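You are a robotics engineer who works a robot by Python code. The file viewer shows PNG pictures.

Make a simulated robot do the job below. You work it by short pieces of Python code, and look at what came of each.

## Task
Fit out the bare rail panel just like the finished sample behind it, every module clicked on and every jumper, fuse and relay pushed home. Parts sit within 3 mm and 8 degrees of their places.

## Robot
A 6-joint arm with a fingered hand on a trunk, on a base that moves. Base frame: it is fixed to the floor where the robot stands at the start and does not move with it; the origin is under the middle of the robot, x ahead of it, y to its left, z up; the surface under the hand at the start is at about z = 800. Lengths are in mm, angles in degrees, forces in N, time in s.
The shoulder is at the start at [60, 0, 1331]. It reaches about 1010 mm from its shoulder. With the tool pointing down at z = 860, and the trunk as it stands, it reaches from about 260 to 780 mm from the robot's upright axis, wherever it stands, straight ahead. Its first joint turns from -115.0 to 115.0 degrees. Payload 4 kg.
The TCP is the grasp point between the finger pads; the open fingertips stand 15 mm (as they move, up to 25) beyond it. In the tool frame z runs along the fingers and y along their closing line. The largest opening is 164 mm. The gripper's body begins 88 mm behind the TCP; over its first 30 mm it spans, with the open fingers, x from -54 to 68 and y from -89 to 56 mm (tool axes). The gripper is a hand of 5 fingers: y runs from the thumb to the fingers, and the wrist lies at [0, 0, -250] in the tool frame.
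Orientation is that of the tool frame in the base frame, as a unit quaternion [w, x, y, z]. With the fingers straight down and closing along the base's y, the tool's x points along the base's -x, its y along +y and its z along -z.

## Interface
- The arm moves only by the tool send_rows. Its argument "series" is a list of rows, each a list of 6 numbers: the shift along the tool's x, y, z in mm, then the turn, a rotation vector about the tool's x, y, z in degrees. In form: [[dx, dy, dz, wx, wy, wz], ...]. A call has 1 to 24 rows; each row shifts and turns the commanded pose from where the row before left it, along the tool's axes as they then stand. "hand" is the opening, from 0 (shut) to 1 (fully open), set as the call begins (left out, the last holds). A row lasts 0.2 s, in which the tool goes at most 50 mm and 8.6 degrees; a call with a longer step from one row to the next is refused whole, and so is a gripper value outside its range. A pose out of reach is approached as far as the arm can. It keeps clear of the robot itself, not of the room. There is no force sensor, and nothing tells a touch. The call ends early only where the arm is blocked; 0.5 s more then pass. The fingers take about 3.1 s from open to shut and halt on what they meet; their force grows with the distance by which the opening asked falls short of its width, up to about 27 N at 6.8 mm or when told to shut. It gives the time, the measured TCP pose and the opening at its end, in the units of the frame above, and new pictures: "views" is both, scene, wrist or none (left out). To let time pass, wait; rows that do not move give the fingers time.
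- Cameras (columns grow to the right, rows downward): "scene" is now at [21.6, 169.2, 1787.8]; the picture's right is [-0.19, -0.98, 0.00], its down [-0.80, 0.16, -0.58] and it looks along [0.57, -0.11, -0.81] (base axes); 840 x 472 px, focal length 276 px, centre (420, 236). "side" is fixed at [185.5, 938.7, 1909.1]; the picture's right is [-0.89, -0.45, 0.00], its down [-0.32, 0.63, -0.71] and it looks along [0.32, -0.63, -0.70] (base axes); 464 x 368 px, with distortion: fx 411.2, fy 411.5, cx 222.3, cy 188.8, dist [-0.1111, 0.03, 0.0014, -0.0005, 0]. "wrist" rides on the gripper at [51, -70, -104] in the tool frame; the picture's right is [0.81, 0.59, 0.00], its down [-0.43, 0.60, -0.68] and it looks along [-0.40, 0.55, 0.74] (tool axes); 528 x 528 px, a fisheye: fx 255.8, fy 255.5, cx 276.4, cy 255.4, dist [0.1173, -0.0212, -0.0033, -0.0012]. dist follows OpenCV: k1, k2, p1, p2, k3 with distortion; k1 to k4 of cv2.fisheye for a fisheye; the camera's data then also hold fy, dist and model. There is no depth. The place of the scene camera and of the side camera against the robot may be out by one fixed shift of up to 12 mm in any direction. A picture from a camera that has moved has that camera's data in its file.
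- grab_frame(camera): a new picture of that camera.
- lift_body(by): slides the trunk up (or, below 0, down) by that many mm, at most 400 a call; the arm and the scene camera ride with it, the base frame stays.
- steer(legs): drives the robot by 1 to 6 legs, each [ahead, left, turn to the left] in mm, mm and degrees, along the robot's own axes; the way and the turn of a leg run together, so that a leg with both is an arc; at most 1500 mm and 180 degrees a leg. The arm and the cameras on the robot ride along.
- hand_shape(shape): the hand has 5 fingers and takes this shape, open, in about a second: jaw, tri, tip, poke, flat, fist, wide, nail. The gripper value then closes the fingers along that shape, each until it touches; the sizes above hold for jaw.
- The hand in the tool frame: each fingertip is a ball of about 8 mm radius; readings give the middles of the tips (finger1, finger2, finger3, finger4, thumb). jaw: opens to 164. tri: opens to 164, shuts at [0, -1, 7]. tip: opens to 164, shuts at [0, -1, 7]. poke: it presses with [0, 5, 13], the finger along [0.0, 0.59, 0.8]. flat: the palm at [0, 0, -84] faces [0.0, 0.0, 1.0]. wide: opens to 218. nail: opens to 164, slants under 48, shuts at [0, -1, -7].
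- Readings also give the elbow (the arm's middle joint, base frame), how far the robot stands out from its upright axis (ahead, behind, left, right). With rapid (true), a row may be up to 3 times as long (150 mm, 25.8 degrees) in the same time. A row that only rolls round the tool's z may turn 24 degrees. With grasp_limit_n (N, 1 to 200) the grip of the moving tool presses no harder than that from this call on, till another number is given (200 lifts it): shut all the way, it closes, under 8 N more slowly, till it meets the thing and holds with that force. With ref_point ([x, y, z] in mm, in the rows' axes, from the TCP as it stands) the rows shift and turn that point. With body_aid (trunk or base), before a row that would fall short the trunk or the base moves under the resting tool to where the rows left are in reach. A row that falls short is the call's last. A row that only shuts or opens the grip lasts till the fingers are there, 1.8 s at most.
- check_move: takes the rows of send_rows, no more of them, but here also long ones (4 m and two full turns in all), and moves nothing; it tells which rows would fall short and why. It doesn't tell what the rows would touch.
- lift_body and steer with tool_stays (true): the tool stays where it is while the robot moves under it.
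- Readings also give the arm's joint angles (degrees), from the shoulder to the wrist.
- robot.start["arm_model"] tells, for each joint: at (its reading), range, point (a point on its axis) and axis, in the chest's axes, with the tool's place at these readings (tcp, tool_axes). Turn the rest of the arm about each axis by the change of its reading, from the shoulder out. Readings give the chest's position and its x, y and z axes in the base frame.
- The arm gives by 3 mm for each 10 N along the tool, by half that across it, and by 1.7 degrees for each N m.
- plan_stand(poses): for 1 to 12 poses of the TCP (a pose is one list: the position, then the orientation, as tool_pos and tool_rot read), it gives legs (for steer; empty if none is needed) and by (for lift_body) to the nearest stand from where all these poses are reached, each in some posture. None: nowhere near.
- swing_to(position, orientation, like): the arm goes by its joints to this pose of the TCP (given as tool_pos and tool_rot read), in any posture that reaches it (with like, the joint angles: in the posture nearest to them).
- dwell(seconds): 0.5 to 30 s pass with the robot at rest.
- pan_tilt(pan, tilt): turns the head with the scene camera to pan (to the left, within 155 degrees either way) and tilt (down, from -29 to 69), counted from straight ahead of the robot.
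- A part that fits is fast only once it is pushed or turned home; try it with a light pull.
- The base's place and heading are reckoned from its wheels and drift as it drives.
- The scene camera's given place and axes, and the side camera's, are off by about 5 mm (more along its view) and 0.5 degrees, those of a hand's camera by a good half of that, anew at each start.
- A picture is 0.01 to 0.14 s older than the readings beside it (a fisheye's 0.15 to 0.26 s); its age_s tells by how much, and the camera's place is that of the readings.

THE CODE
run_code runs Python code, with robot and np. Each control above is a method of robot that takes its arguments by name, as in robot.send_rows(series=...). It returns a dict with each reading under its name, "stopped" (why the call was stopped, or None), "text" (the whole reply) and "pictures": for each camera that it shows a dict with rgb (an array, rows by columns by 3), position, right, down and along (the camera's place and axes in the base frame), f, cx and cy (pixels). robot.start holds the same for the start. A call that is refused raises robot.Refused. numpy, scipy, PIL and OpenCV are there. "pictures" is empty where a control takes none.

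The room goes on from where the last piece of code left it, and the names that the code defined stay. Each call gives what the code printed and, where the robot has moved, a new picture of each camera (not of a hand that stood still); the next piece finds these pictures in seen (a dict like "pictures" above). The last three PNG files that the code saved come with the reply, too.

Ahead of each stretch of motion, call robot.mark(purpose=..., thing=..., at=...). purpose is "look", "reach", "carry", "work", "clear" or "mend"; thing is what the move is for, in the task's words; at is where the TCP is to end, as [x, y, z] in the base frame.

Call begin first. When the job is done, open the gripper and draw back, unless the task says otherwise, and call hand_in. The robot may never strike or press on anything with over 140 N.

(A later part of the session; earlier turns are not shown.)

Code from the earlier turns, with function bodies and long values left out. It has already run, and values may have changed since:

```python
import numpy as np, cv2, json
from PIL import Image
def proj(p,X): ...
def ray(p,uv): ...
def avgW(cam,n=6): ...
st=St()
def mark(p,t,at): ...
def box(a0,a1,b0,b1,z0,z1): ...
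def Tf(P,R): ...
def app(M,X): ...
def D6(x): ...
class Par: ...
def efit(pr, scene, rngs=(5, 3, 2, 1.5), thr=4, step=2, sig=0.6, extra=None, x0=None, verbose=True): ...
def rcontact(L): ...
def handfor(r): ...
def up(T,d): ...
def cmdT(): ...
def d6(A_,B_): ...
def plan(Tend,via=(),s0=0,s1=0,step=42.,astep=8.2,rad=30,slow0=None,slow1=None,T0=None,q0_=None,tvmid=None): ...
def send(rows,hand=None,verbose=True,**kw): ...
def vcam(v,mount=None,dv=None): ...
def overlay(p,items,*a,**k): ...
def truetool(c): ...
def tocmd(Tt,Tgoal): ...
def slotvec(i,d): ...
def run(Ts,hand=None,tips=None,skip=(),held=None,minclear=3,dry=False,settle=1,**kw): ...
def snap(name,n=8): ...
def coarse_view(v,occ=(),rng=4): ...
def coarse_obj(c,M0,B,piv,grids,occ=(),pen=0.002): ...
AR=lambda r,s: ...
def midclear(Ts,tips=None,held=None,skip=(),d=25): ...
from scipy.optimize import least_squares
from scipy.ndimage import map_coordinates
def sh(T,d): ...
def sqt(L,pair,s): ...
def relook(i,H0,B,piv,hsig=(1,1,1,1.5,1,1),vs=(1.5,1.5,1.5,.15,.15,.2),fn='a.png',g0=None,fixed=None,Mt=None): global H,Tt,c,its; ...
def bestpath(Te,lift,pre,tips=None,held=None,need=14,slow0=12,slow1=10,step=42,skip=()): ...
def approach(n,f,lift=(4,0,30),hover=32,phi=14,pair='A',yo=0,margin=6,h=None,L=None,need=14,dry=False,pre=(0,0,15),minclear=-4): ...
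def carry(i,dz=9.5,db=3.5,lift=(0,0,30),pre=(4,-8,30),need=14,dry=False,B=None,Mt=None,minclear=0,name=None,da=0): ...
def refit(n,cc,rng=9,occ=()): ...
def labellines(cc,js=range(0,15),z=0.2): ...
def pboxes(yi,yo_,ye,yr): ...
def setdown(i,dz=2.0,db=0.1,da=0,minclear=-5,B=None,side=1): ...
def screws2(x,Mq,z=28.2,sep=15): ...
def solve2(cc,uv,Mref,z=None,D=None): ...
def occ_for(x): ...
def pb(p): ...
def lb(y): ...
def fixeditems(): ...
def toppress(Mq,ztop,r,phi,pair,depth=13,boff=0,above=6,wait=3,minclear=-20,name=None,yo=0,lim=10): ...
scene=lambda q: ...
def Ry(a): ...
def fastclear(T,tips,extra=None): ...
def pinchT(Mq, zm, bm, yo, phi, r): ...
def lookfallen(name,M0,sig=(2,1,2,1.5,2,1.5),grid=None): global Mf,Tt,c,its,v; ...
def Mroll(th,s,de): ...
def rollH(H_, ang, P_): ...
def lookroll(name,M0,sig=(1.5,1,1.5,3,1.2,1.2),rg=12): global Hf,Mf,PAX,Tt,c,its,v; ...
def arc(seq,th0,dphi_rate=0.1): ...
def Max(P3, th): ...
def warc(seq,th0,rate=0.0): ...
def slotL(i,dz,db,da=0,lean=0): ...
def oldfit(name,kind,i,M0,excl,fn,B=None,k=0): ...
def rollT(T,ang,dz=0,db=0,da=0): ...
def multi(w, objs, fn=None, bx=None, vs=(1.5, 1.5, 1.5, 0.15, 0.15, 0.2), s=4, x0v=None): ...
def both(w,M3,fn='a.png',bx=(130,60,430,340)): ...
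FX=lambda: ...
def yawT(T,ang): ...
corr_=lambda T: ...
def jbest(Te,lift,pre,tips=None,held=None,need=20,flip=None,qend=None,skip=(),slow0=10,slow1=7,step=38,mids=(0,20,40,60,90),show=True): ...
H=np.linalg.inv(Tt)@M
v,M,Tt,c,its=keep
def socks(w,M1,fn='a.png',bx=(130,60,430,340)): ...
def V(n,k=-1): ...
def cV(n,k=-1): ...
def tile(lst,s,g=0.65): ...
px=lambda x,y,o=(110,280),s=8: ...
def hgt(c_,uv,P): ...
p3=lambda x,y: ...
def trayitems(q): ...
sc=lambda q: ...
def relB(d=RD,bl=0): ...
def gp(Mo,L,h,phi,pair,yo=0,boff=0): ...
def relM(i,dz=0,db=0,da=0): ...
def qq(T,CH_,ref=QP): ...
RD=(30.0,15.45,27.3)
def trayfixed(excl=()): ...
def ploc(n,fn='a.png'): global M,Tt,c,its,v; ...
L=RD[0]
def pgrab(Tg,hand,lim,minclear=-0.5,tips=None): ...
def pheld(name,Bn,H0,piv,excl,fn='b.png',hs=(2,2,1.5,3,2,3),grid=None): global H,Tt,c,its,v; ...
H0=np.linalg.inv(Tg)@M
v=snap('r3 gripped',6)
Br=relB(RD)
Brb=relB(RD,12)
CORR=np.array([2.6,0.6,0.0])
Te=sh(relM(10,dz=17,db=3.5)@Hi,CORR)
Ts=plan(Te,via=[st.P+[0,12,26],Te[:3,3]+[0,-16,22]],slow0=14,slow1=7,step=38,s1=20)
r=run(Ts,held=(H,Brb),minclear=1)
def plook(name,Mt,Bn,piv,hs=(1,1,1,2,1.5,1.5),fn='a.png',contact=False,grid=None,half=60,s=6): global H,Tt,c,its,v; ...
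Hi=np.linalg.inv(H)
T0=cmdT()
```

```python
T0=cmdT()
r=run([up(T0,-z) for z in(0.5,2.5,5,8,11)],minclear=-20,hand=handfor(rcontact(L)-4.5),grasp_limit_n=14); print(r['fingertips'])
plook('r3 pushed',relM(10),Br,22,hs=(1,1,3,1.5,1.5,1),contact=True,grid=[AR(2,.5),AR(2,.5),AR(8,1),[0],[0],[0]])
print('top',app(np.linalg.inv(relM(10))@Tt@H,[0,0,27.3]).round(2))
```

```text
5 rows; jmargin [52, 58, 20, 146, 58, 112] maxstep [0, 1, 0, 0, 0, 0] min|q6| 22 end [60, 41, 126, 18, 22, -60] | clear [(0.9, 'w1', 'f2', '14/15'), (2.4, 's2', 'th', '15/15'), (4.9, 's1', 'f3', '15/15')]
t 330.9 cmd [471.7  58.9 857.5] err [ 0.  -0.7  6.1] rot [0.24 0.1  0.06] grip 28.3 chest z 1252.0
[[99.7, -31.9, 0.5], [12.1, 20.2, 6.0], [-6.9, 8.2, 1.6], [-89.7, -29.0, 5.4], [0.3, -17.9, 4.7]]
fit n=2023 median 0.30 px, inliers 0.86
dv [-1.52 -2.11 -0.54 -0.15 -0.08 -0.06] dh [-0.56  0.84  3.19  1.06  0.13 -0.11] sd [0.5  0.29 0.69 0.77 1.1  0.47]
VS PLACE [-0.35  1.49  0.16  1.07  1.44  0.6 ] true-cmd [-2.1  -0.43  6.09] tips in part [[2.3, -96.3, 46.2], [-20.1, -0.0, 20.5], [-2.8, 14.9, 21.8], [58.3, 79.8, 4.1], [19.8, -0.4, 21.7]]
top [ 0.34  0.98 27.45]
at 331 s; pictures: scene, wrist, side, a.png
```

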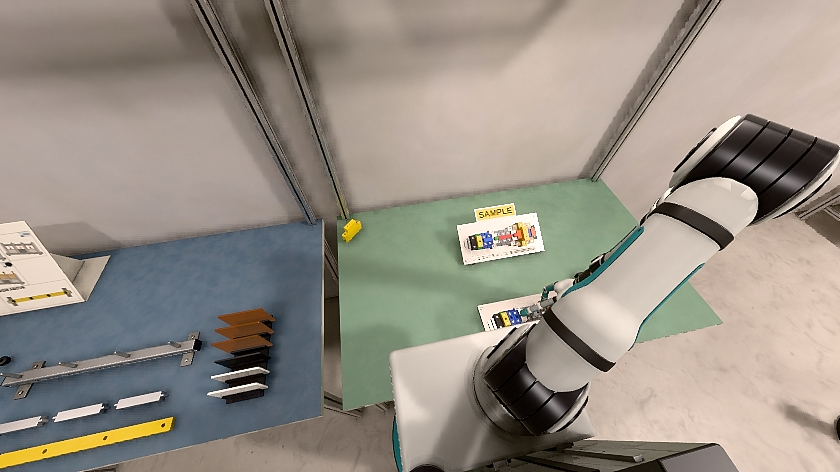

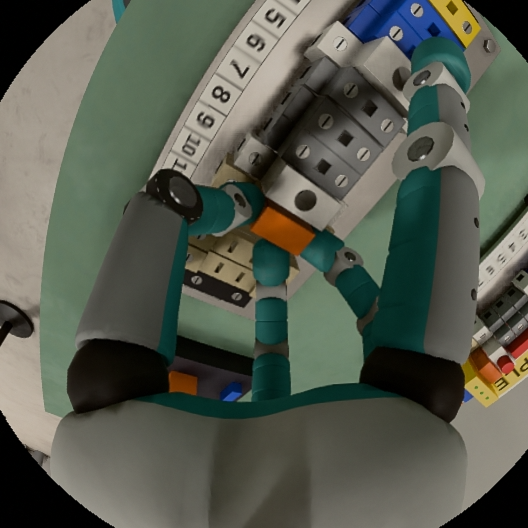

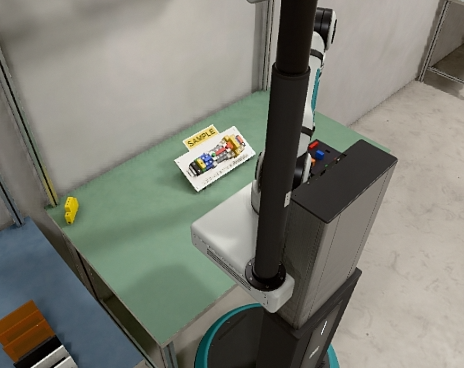

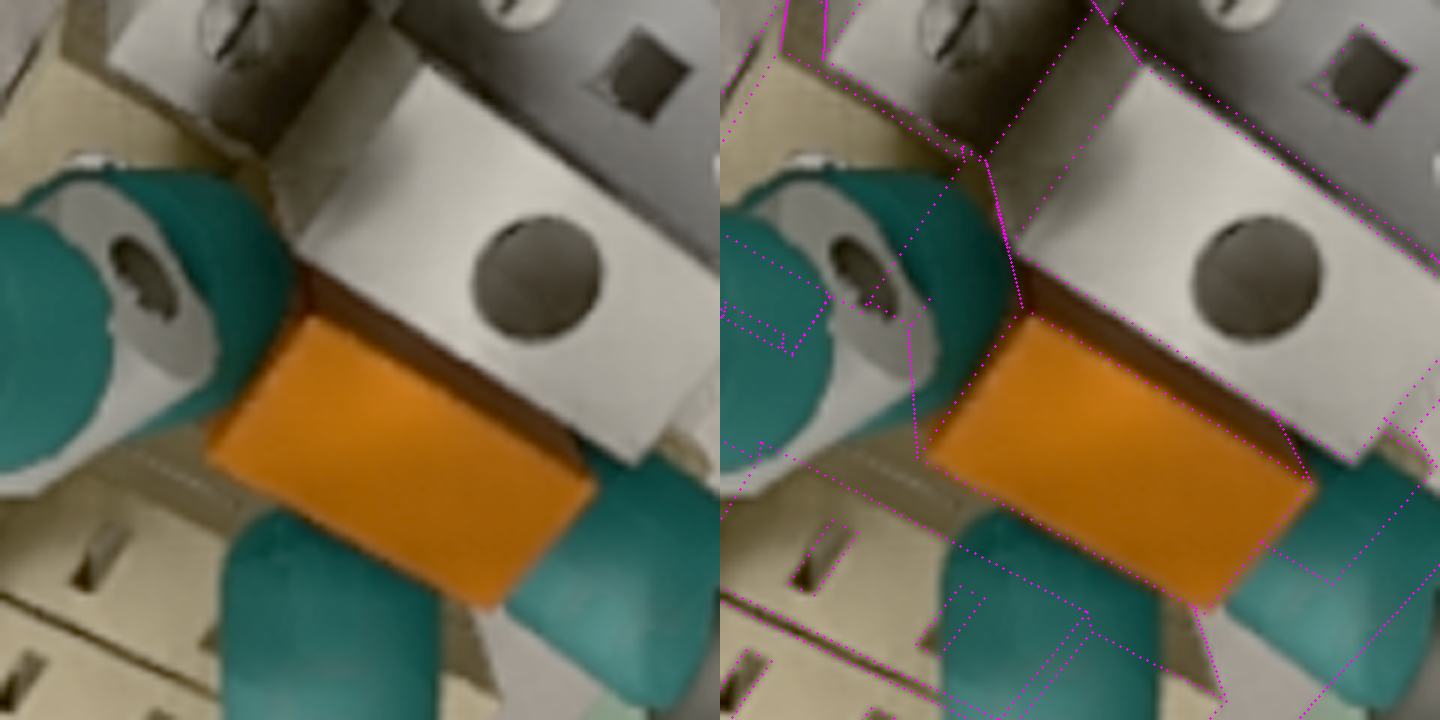

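```python
T0=cmdT()
run([up(T0,z) for z in(3,6)],minclear=-20,settle=0)
T0=cmdT(); r=run([up(T0,z) for z in(0.5,2.5,4.5,6)],minclear=-20,hand=handfor(rcontact(L)-4.5),grasp_limit_n=3.5); print(r['fingertips'])
plook('r3 pulled',relM(10),Br,22,hs=(1,1,3,1.5,1.5,1),contact=True,grid=[AR(2,.5),AR(2,.5),AR(8,1),[0],[0],[0]])
print('top',app(np.linalg.inv(relM(10))@Tt@H,[0,0,27.3]).round(2))
```

```text
2 rows; jmargin [52, 58, 20, 147, 59, 112] maxstep [0, 1, 0, 0, 1, 0] min|q6| 22 end [60, 40, 127, 17, 22, -59] | clear [(0.9, 'w1', 'f2', '5/6'), (4.5, 's2', 'f2', '1/6'), (6.2, 'w2', 'f1', '1/6')]
t 331.5 cmd [471.7  58.9 863.5] err [ 0.4 -0.3  0. ] rot [ 0.23  0.11 -0.1 ] grip 28.3 chest z 1250.4
4 rows; jmargin [52, 57, 20, 147, 58, 113] maxstep [0, 0, 0, 0, 0, 0] min|q6| 22 end [60, 39, 127, 17, 23, -59] | clear [(0.9, 'w1', 'f2', '5/12'), (9.7, 's2', 'f2', '1/12'), (11.4, 'w2', 'f1', '1/12')]
t 333.0 cmd [471.7  58.9 869.5] err [ 0.4  0.4 -0.6] rot [ 0.15  0.19 -0.09] grip 27.6 chest z 1250.7
[[99.9, -32.3, -0.3], [13.0, 19.5, 6.3], [-11.0, 15.2, 4.6], [-96.3, -30.5, 0.8], [-0.2, -21.0, 7.0]]
fit n=1930 median 0.30 px, inliers 0.86
dv [-1.9  -1.68 -0.72 -0.06 -0.08 -0.19] dh [ 0.06 -0.51 -2.79 -0.35  0.23 -0.14] sd [0.27 0.34 0.84 1.05 0.77 0.38]
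VS PLACE [-0.41  1.04  3.25  0.77  1.54  0.52] true-cmd [-2.07 -0.55 -0.01] tips in part [[2.7, -96.0, 49.3], [-19.8, -0.7, 23.1], [-8.3, 20.7, 20.5], [61.5, 87.2, 10.9], [22.8, -0.8, 22.4]]
top [ 0.33  0.67 30.54]
at 333 s; pictures: scene, wrist, side, a.png
```

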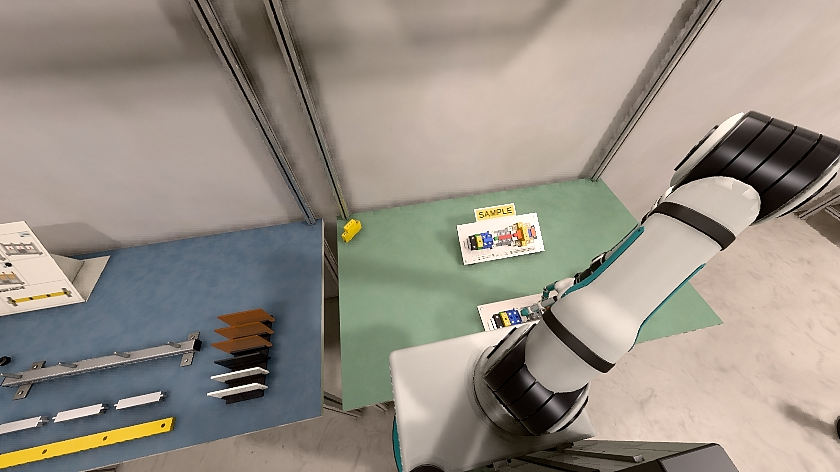

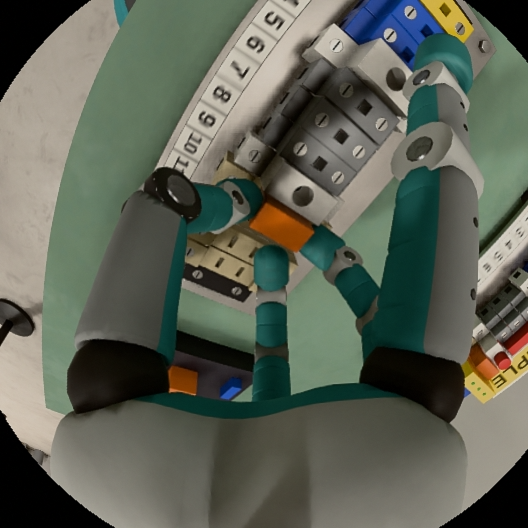

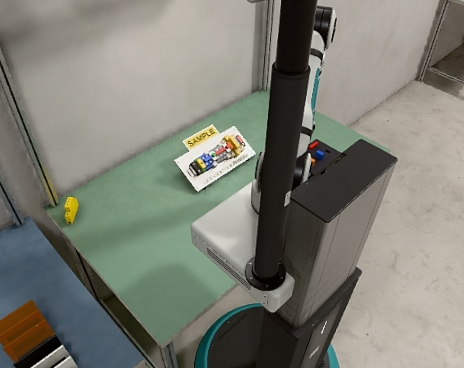

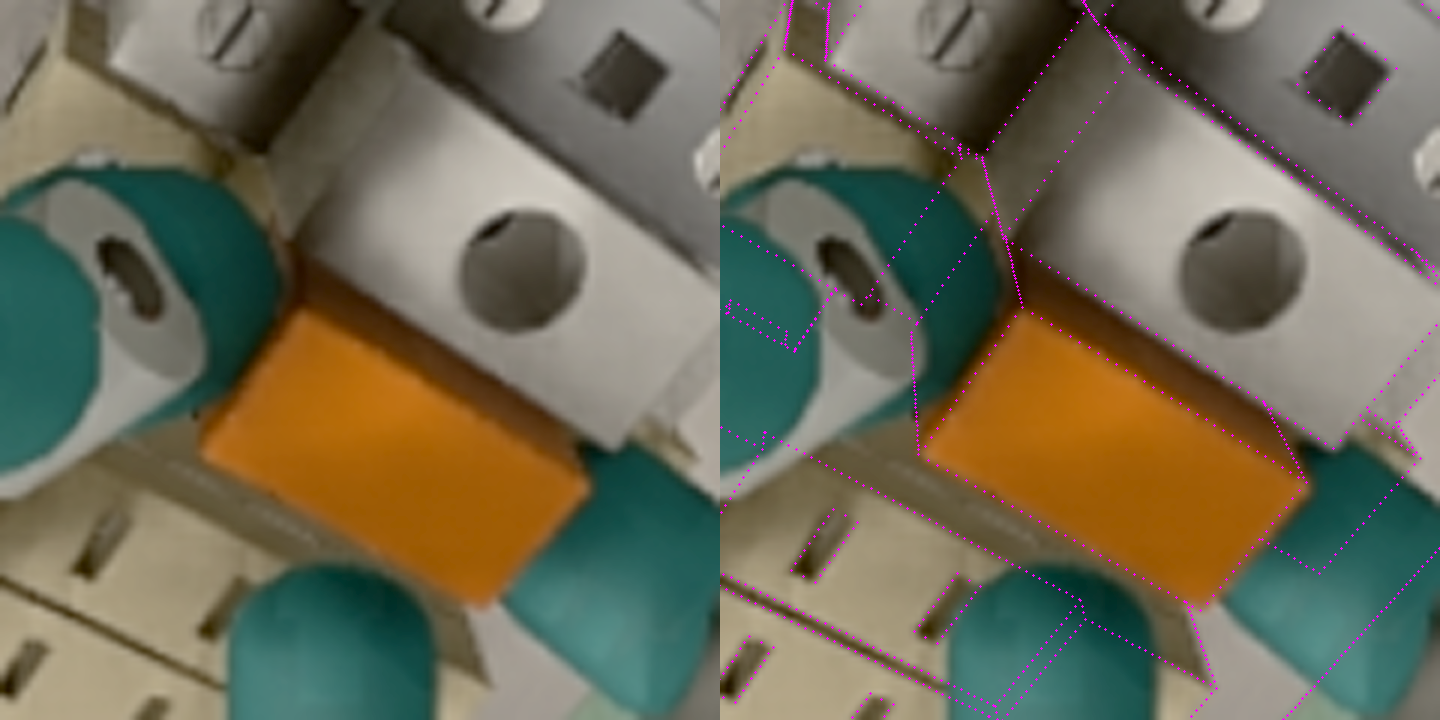

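```python
mark('mend','orange relay',(relM(10)@np.linalg.inv(H))[:3,3]); T0=cmdT()
run([up(T0,z) for z in(4,8,10)],minclear=-3)
plook('r3 clear',relM(10),Br,22,hs=(1,1,1.5,1.5,1.5,1),grid=[AR(1,.5),AR(1,.5),AR(2,1),[0],[0],[0]])
print('top',app(np.linalg.inv(relM(10))@Tt@H,[0,0,27.3]).round(2))
sd=avgW('side',12); u=proj(sd,app(Tt@H,[[0,0,0.]]))[0]; print(u)
```

```text
3 rows; jmargin [52, 56, 19, 148, 57, 113] maxstep [0, 1, 1, 0, 0, 0] min|q6| 23 end [60, 38, 128, 16, 24, -58] | clear [(1.4, 'w1', 'f2', '1/9'), (14.6, 's2', 'th', '1/9'), (16.6, 's1', 'f3', '1/9')]
t 334.2 cmd [471.7  58.9 879.5] err [ 0.4 -0.1 -0.1] rot [ 0.31  0.19 -0.09] grip 27.6 chest z 1250.7
fit n=2003 median 0.29 px, inliers 0.89
dv [-0.79 -2.44 -0.29 -0.13 -0.12 -0.19] dh [-0.45  0.51 -1.15  0.36  0.76 -0.13] sd [0.19 0.17 0.54 0.23 0.67 0.36]
VS PLACE [-0.81  1.1  12.73  1.12  2.32  0.39] true-cmd [-2.45  0.04  0.58] tips in part [[2.9, -97.3, 52.9], [-19.3, -1.2, 24.0], [-7.9, 20.2, 21.4], [63.5, 88.6, 12.4], [23.3, -1.2, 23.9]]
top [ 0.29  0.57 40.  ]
[282.11756736 191.87335787]
at 334 s; pictures: scene, wrist, side, a.png
```

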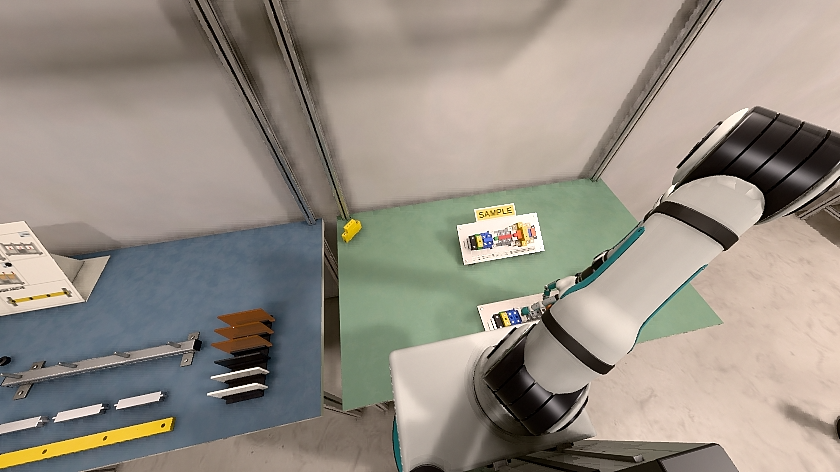

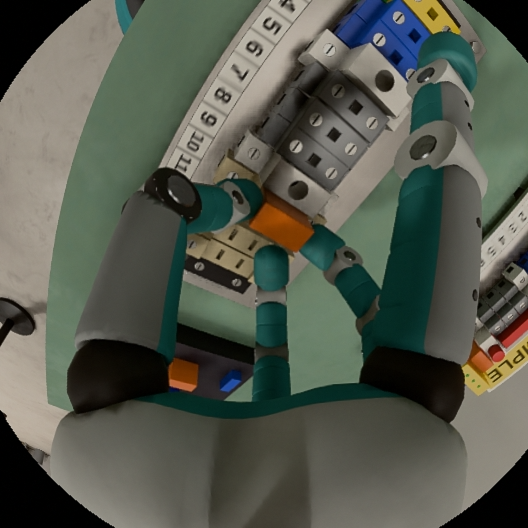

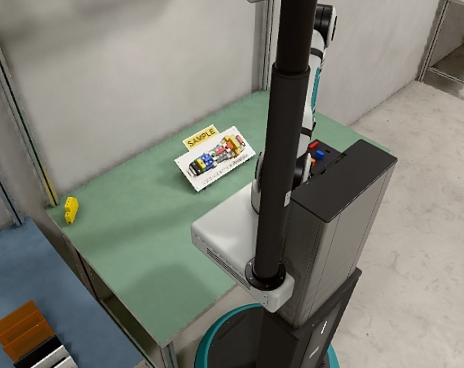

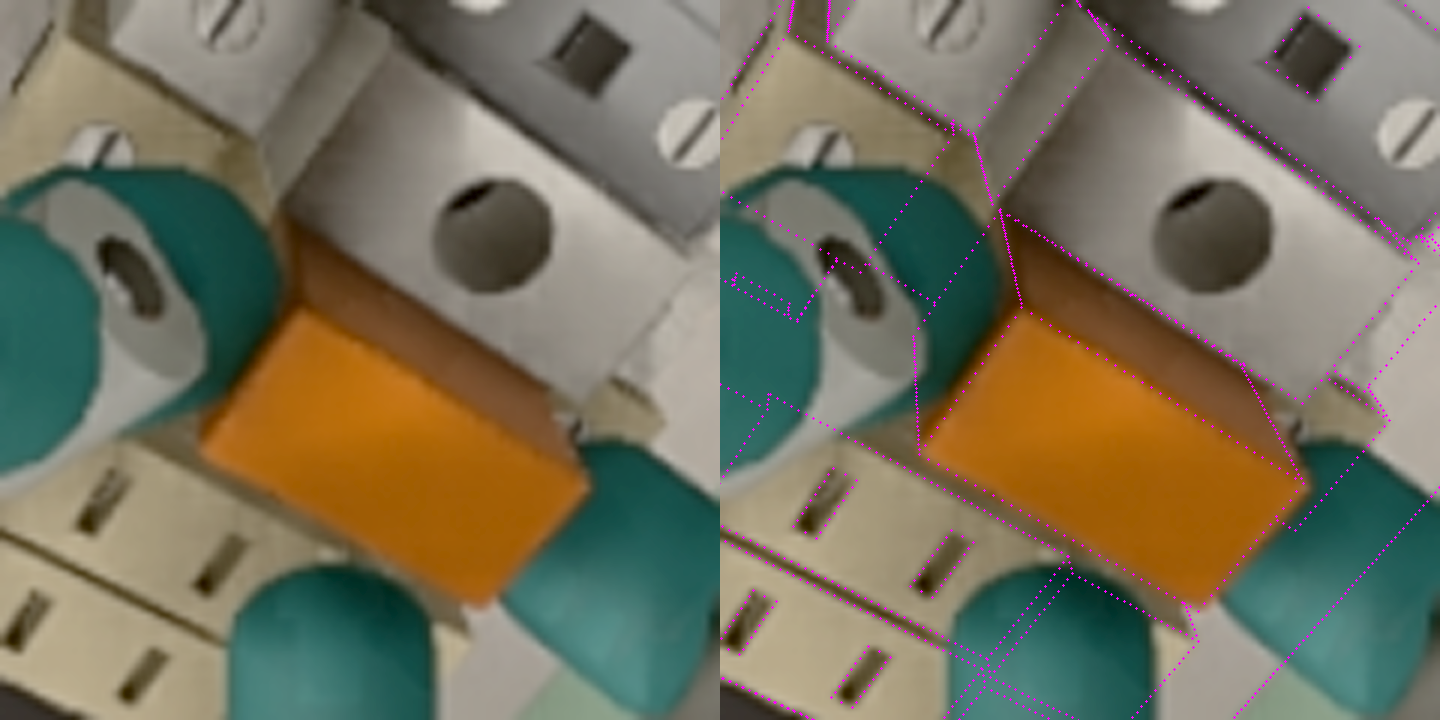

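```python
Hi=np.linalg.inv(H)
def relP(i,dz,db,da,rx=0,ry=0): return relM(i,dz=dz,db=db,da=da)@D6([0,0,0,rx,ry,0])
Tg=[relP(10,z,0.6,0.0,0.2,0.7)@Hi for z in(11,8.5,6,3.5)]; Tc=[tocmd(Tt,T) for T in Tg]
run(Tc,minclear=-3,settle=0)
T0=cmdT(); r=run([up(T0,-z) for z in(0.5,2.5,5,8,11,14)],minclear=-20,hand=handfor(rcontact(L)-4.5),grasp_limit_n=16,settle=2); print(r['fingertips'])
plook('r3 pushed 2',relM(10),Br,22,hs=(1,1,3,1.5,1.5,1),contact=True,grid=[AR(2,.5),AR(2,.5),AR(8,1),[0],[0],[0]])
print('top',app(np.linalg.inv(relM(10))@Tt@H,[0,0,27.3]).round(2))
```

```text
4 rows; jmargin [52, 56, 21, 150, 55, 117] maxstep [1, 1, 1, 3, 1, 4] min|q6| 24 end [60, 40, 126, 14, 25, -55] | clear [(1.1, 'w1', 'f2', '12/12'), (14.8, 's2', 'th', '12/12'), (15.8, 's1', 'f3', '12/12')]
t 335.2 cmd [471.7  58.9 870.2] err [ 0.8 -0.3 -0. ] rot [ 0.02 -0.05 -0.29] grip 27.6 chest z 1250.7
6 rows; jmargin [52, 58, 21, 150, 56, 116] maxstep [0, 1, 0, 0, 0, 0] min|q6| 24 end [60, 42, 125, 14, 24, -56] | clear [(0.8, 's2', 'th', '18/18'), (0.8, 'w1', 'f2', '6/18'), (4.3, 's1', 'f3', '18/18')]
t 336.9 cmd [471.7  58.9 856.2] err [-0.2 -0.4  5.7] rot [ 0.18 -0.05 -0.29] grip 28.3 chest z 1251.8
[[99.1, -32.0, 0.1], [12.6, 18.9, 4.8], [-5.0, 7.2, -0.1], [-89.6, -29.2, 5.0], [0.5, -17.6, 5.1]]
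fit n=1916 median 0.30 px, inliers 0.87
dv [-1.01 -1.58 -0.24 -0.2  -0.13 -0.26] dh [-0.24  0.26  4.57  1.07 -0.37  0.31] sd [0.41 0.29 0.73 0.85 1.15 0.46]
VS PLACE [-0.34  1.95 -0.43  1.27  0.67  0.16] true-cmd [-2.32 -0.65  6.05] tips in part [[2.8, -95.4, 47.7], [-18.4, -0.9, 21.0], [-1.9, 12.9, 23.0], [59.2, 79.1, 3.0], [20.0, -0.9, 20.9]]
top [-2.000e-02  1.340e+00  2.686e+01]
at 337 s; pictures: scene, wrist, side, a.png
```

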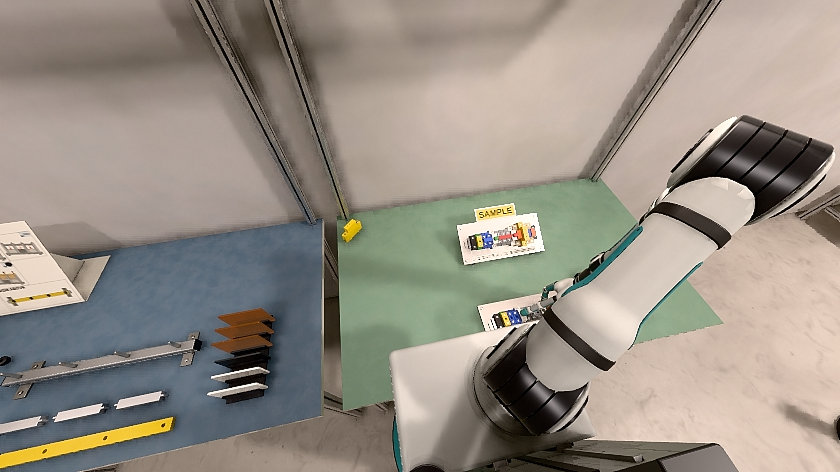

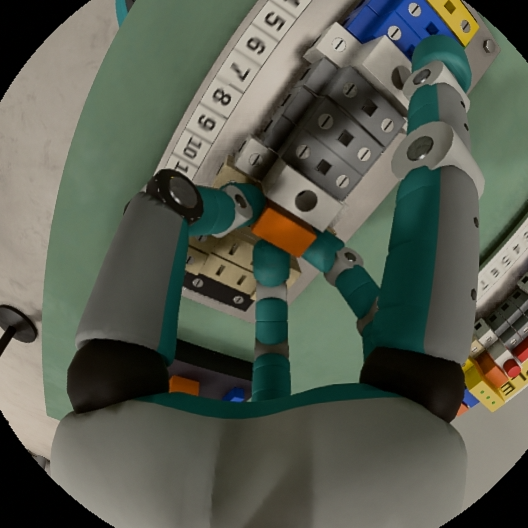

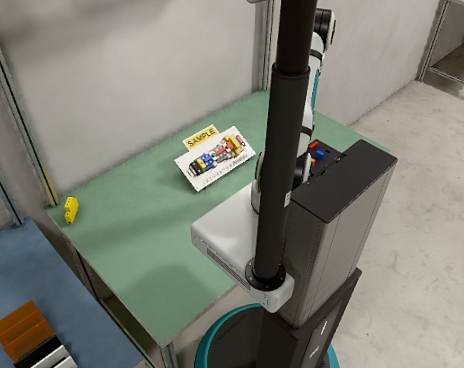

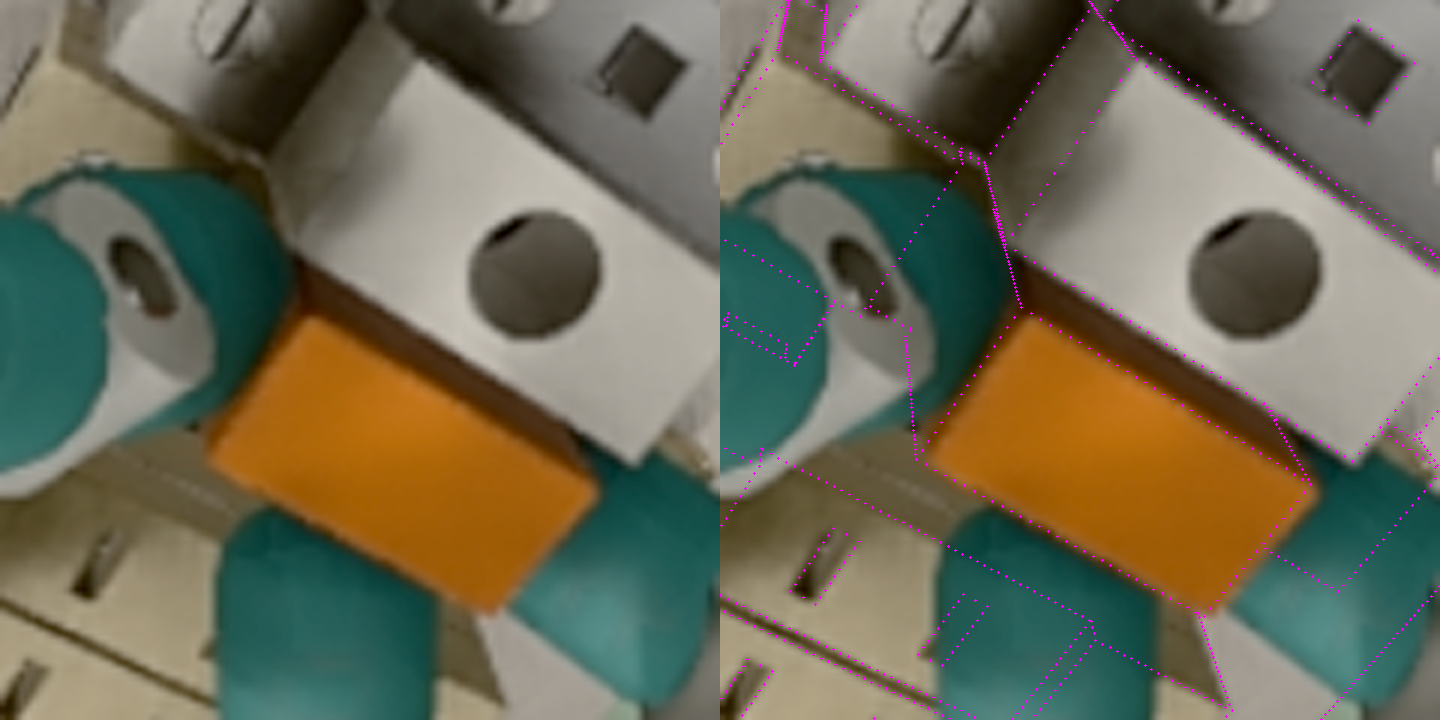

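```python
def edgeline(c_,P,Q,rng=2.5,n=30,chan=None,t0=.12,t1=.88):
    # subpixel colour edge points along 3D segment P-Q
    g=c_['rgb'].astype(float); X=P+(Q-P)*np.linspace(t0,t1,n)[:,None]; U=proj(c_,X); D=proj(c_,X+(Q-P)*1e-3)-U; D/=np.linalg.norm(D,axis=1)[:,None]; N=np.c_[-D[:,1],D[:,0]]
    s=np.arange(-rng-1,rng+1.01,.1); S=U[:,None]+N[:,None]*s[None,:,None]
    f=lambda im:map_coordinates(im,[S[...,1],S[...,0]],order=3)
    pr=np.stack([f(g[...,k]) for k in range(3)],-1); d=np.linalg.norm(np.gradient(pr,axis=1),axis=2) if chan is None else np.abs(np.gradient(pr@chan,axis=1)); d=d*(np.abs(s)<=rng+.8); o=[]
    for i in range(n):
        j=(d[i]*(np.abs(s)<=rng)).argmax(); w=np.clip(d[i]-d[i,j]*.6,0,None)*(np.abs(s-s[j])<1.2); o.append(U[i]+N[i]*(s@w/w.sum()))
    return np.array(o)
def topfit(c_,M0,la,lb,z,edges=(0,1,2,3),rng=2.5,chan=None,free=(1,1,1,0,0,1),fn=None):
    C=np.array([[la/2,-lb/2,z],[-la/2,-lb/2,z],[-la/2,lb/2,z],[la/2,lb/2,z]]); x=np.zeros(6); idx=np.nonzero(free)[0]; o=Tf([0,0,z],np.eye(3)); oi=np.linalg.inv(o)
    Mx=lambda x:M0@o@D6(x)@oi
    for rg in(rng,1.5,1.2):
        Cw=app(Mx(x),C); R_=[np.array([ray(c_,p) for p in edgeline(c_,Cw[e],Cw[(e+1)%4],rg,chan=chan)]) for e in edges]
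        def f(y):
            xx=x.copy(); xx[idx]=y; Cw=app(Mx(xx),C)-c_['position']; out=[]
            for e,r_ in zip(edges,R_):
                nn=np.cross(Cw[e],Cw[(e+1)%4]); nn/=np.linalg.norm(nn); out.append((r_/np.linalg.norm(r_,axis=1)[:,None])@nn*256)
            return np.concatenate(out)
        s=least_squares(f,x[idx],loss='soft_l1',f_scale=.15); x[idx]=s.x
    if fn:
        u=proj(c_,app(Mx(x),[[0,0,z]]))[0]; overlay(c_,[(Mx(x),[box(-la/2,la/2,-lb/2,lb/2,z-.02,z)])],fn,7,bx=tuple(int(a) for a in np.clip(np.r_[u-48,u+48],0,528)),gamma=.7,both=False)
    return Mx(x),np.median(np.abs(s.fun))
chO=np.array([1,0,-1.])
Hc=None
for n in['r3 lifted','r3 over','r3 low','r3 in','r3 pushed','r3 pulled','r3 clear','r3 pushed 2']:
    c_=cV(n); T_=truetool(c_)
    if Hc is None: Hc=H0@Tf([0,0,22],np.eye(3))@D6([-1.7,1.41,-0.4,-0.16,-1.37,-0.93])@Tf([0,0,-22],np.eye(3))
    Mx,e=topfit(c_,T_@Hc,30,15.45,27.3,chan=chO,rng=3.5,fn='a.png'); t=app(Mx,[0,0,27.3])
    print(n,'top vs seat',(app(np.linalg.inv(relM(10)),t)-[0,0,27.3]).round(2),'in hand',(app(np.linalg.inv(T_@Hc),t)-[0,0,27.3]).round(2),'res %.2f'%e,'true-cmd',(T_[:3,3]-V(n)['Tc'][:3,3]).round(1))
```

```text
r3 lifted top vs seat [-29.97 338.77  15.84] in hand [ 1.53 -1.11  2.63] res 0.11 true-cmd [-2.4 -2.8 -2.3]
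r3 over top vs seat [ 0.91  1.59 19.95] in hand [ 1.11 -0.97  1.67] res 0.20 true-cmd [-2.4  0.3  1.3]
r3 low top vs seat [1.130e+00 1.000e-02 1.254e+01] in hand [ 1.27 -1.07  1.97] res 0.13 true-cmd [-2.  -0.8  0.7]
r3 in top vs seat [ 2.32 -0.4   6.57] in hand [ 1.46 -0.87  2.06] res 0.17 true-cmd [-2.4 -0.7  2. ]
r3 pushed top vs seat [0.48 0.32 1.95] in hand [-0.06  0.15  4.39] res 0.08 true-cmd [-2.1 -0.4  6.1]
r3 pulled top vs seat [ 1.91 -0.73  7.22] in hand [ 1.41 -1.    3.77] res 0.25 true-cmd [-2.1 -0.6 -0. ]
r3 clear top vs seat [ 2.54 -1.32 18.05] in hand [ 1.65 -1.01  4.01] res 0.33 true-cmd [-2.5  0.   0.6]
r3 pushed 2 top vs seat [ 0.94 -0.01  3.42] in hand [ 0.37 -0.45  7.05] res 0.19 true-cmd [-2.3 -0.6  6. ]
at 337 s; pictures: a.png
```

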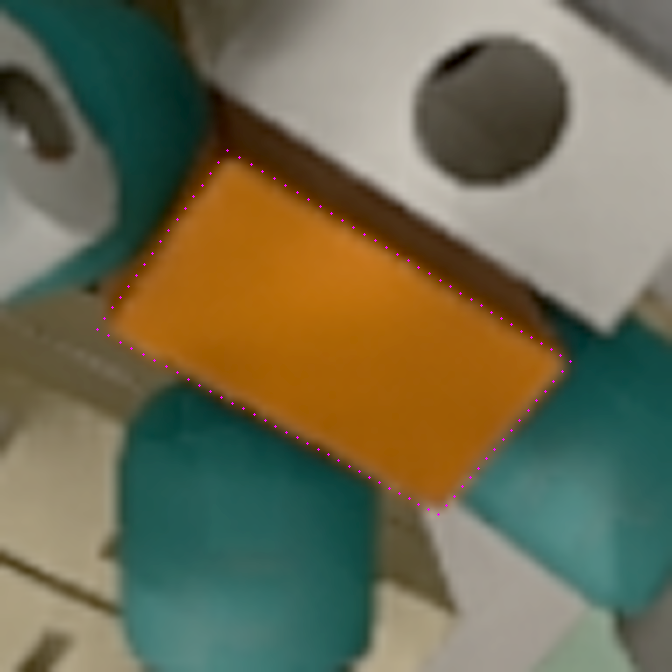

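```python
chY=np.array([.3,.59,.11])
for n in['r3 lifted','r3 over','r3 low','r3 in','r3 pushed','r3 pulled','r3 clear','r3 pushed 2']:
    c_=cV(n); T_=truetool(c_); M1=T_@Hc@Tf([0,0,2 if 'pu' in n or 'cl' in n else 0],np.eye(3))
    Mx,e=topfit(c_,M1,30,15.45,27.3,chan=chY,rng=2.2,fn='a.png'); t=app(Mx,[0,0,27.3])
    print(n,'top vs seat',(app(np.linalg.inv(relM(10)),t)-[0,0,27.3]).round(2),'in hand',(app(np.linalg.inv(T_@Hc),t)-[0,0,27.3]).round(2),'res %.2f'%e)
Image.fromarray(tile([(n,(235,180,335,270)) for n in('r3 in','r3 pushed','r3 pushed 2')],6,1.0)).save('b.png')
```

```text
r3 lifted top vs seat [-30.89 339.58  13.85] in hand [ 0.55 -0.3   0.67] res 0.12
r3 over top vs seat [ 0.38  2.31 18.82] in hand [ 0.58 -0.26  0.54] res 0.18
r3 low top vs seat [ 0.46  0.68 11.16] in hand [ 0.6  -0.4   0.59] res 0.20
r3 in top vs seat [1.71 0.14 5.26] in hand [ 0.84 -0.34  0.75] res 0.16
r3 pushed top vs seat [-0.33  0.85  0.45] in hand [-0.87  0.68  2.89] res 0.11
r3 pulled top vs seat [ 1.28 -0.21  6.01] in hand [ 0.78 -0.49  2.55] res 0.29
r3 clear top vs seat [ 2.17 -0.66 17.52] in hand [ 1.28 -0.35  3.48] res 0.34
r3 pushed 2 top vs seat [0.01 0.62 1.68] in hand [-0.61  0.19  5.33] res 0.16
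at 337 s; pictures: a.png, b.png
```

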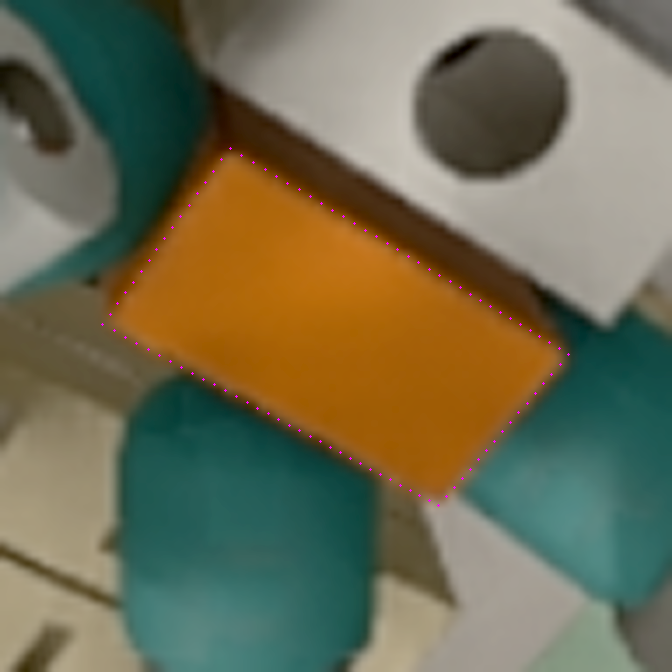

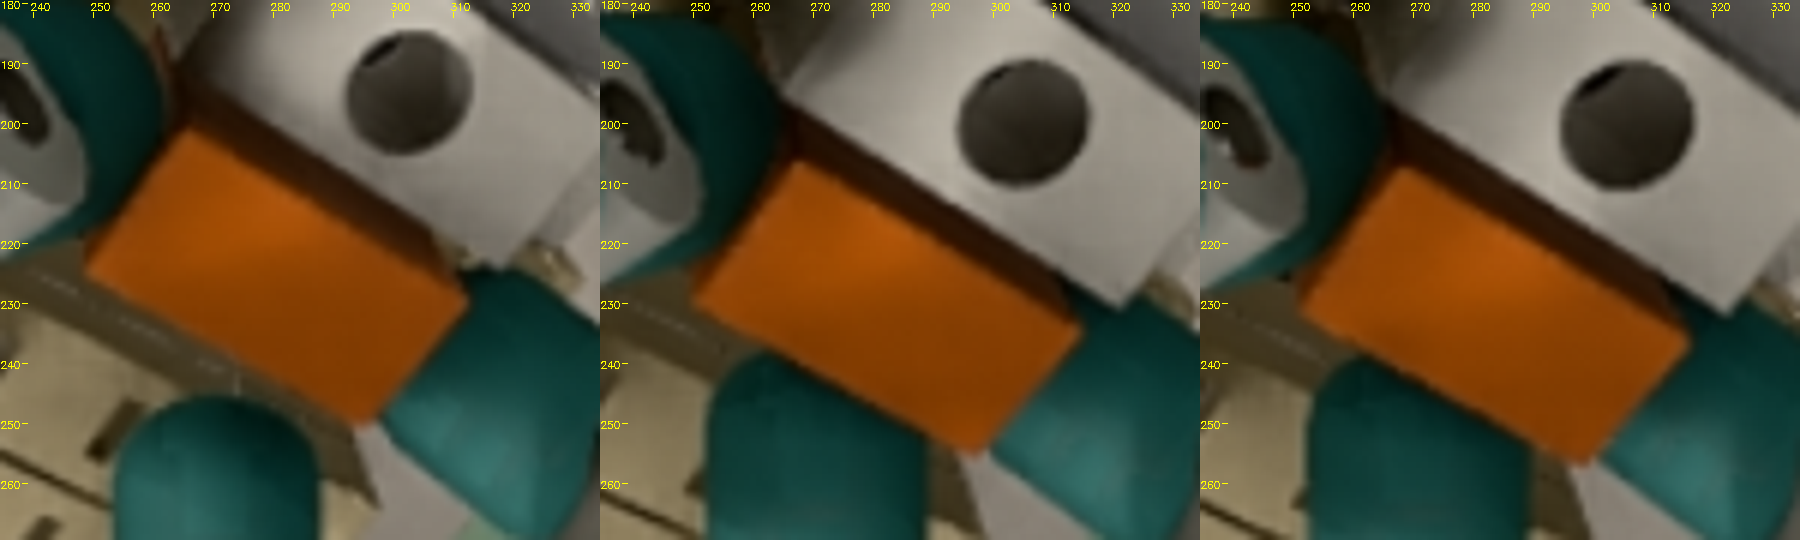

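```python
T0=cmdT()
run([up(T0,z) for z in(2.5,4.5)],minclear=-20,settle=0)
r=send([[0]*6],hand=handfor(rcontact(L)-4.5),grasp_limit_n=1.8); print(r['fingertips'])
v1=snap('r3 eased')
T0=cmdT(); r=run([up(T0,z) for z in(2.5,5,7)],minclear=-20); print(r['fingertips'])
plook('r3 pulled 2',relM(10),Br,22,hs=(1,1,3,1.5,1.5,1),contact=True,grid=[AR(2,.5),AR(2,.5),AR(8,1),[0],[0],[0]])
def rtop(i,fn='b.png'):
    Mx,e=topfit(c,Tt@H,30,15.45,27.3,chan=chY,rng=2.0,fn=None); print('top vs seat',(app(np.linalg.inv(relM(i))@Mx,[0,0,27.3])-[0,0,27.3]).round(2),'res %.2f'%e)
rtop(10)
Image.fromarray(tile([(n,(235,170,335,270)) for n in('r3 pushed 2','r3 eased','r3 pulled 2')],6,1.0)).save('b.png')
```

```text
2 rows; jmargin [52, 59, 22, 150, 57, 117] maxstep [0, 0, 0, 0, 1, 0] min|q6| 24 end [60, 41, 125, 14, 24, -55] | clear [(1.1, 'w1', 'f2', '3/6'), (3.5, 's2', 'th', '1/6'), (6.8, 'w2', 'f1', '1/6')]
t 337.5 cmd [471.7  58.9 860.7] err [-0.2  0.7  2. ] rot [ 0.18 -0.05 -0.29] grip 28.5 chest z 1252.7
t 338.2 cmd [471.7  58.9 860.7] err [ 0.3 -0.8  1.1] rot [ 0.1  -0.13 -0.3 ] grip 27.4 chest z 1252.9
[[95.2, -31.5, 2.9], [13.1, 18.1, 6.7], [-9.3, 12.6, 4.7], [-89.6, -29.2, 5.0], [-0.1, -20.1, 6.1]]
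3 rows; jmargin [52, 58, 21, 150, 56, 117] maxstep [0, 0, 0, 0, 0, 0] min|q6| 24 end [60, 40, 126, 14, 25, -55] | clear [(0.7, 'w1', 'f2', '3/9'), (6.4, 's2', 'f2', '1/9'), (7.8, 'w2', 'f1', '1/9')]
t 339.3 cmd [471.7  58.9 867.7] err [ 0.7 -0.9  0.7] rot [ 0.02 -0.05 -0.29] grip 28.0 chest z 1252.9
[[108.1, -35.4, -5.5], [14.2, 19.8, 7.5], [-11.7, 16.4, 5.2], [-102.9, -33.0, -1.4], [0.2, -19.9, 7.0]]
fit n=1983 median 0.28 px, inliers 0.89
dv [-1.4  -2.33 -0.43 -0.1  -0.11 -0.2 ] dh [ 0.3  -1.3  -1.92 -0.44  0.48  0.5 ] sd [0.3  0.25 0.61 0.93 0.94 0.37]
VS PLACE [-0.33  0.69  3.7   1.03  1.02  0.66] true-cmd [-2.19 -0.72  0.67] tips in part [[1.7, -102.5, 56.5], [-20.1, -1.2, 20.4], [-8.5, 22.1, 17.7], [67.6, 92.5, 9.9], [22.0, -0.6, 21.3]]
top vs seat [ 0.59 -0.05  4.47] res 0.17
at 339 s; pictures: scene, wrist, side, a.png, b.png
```

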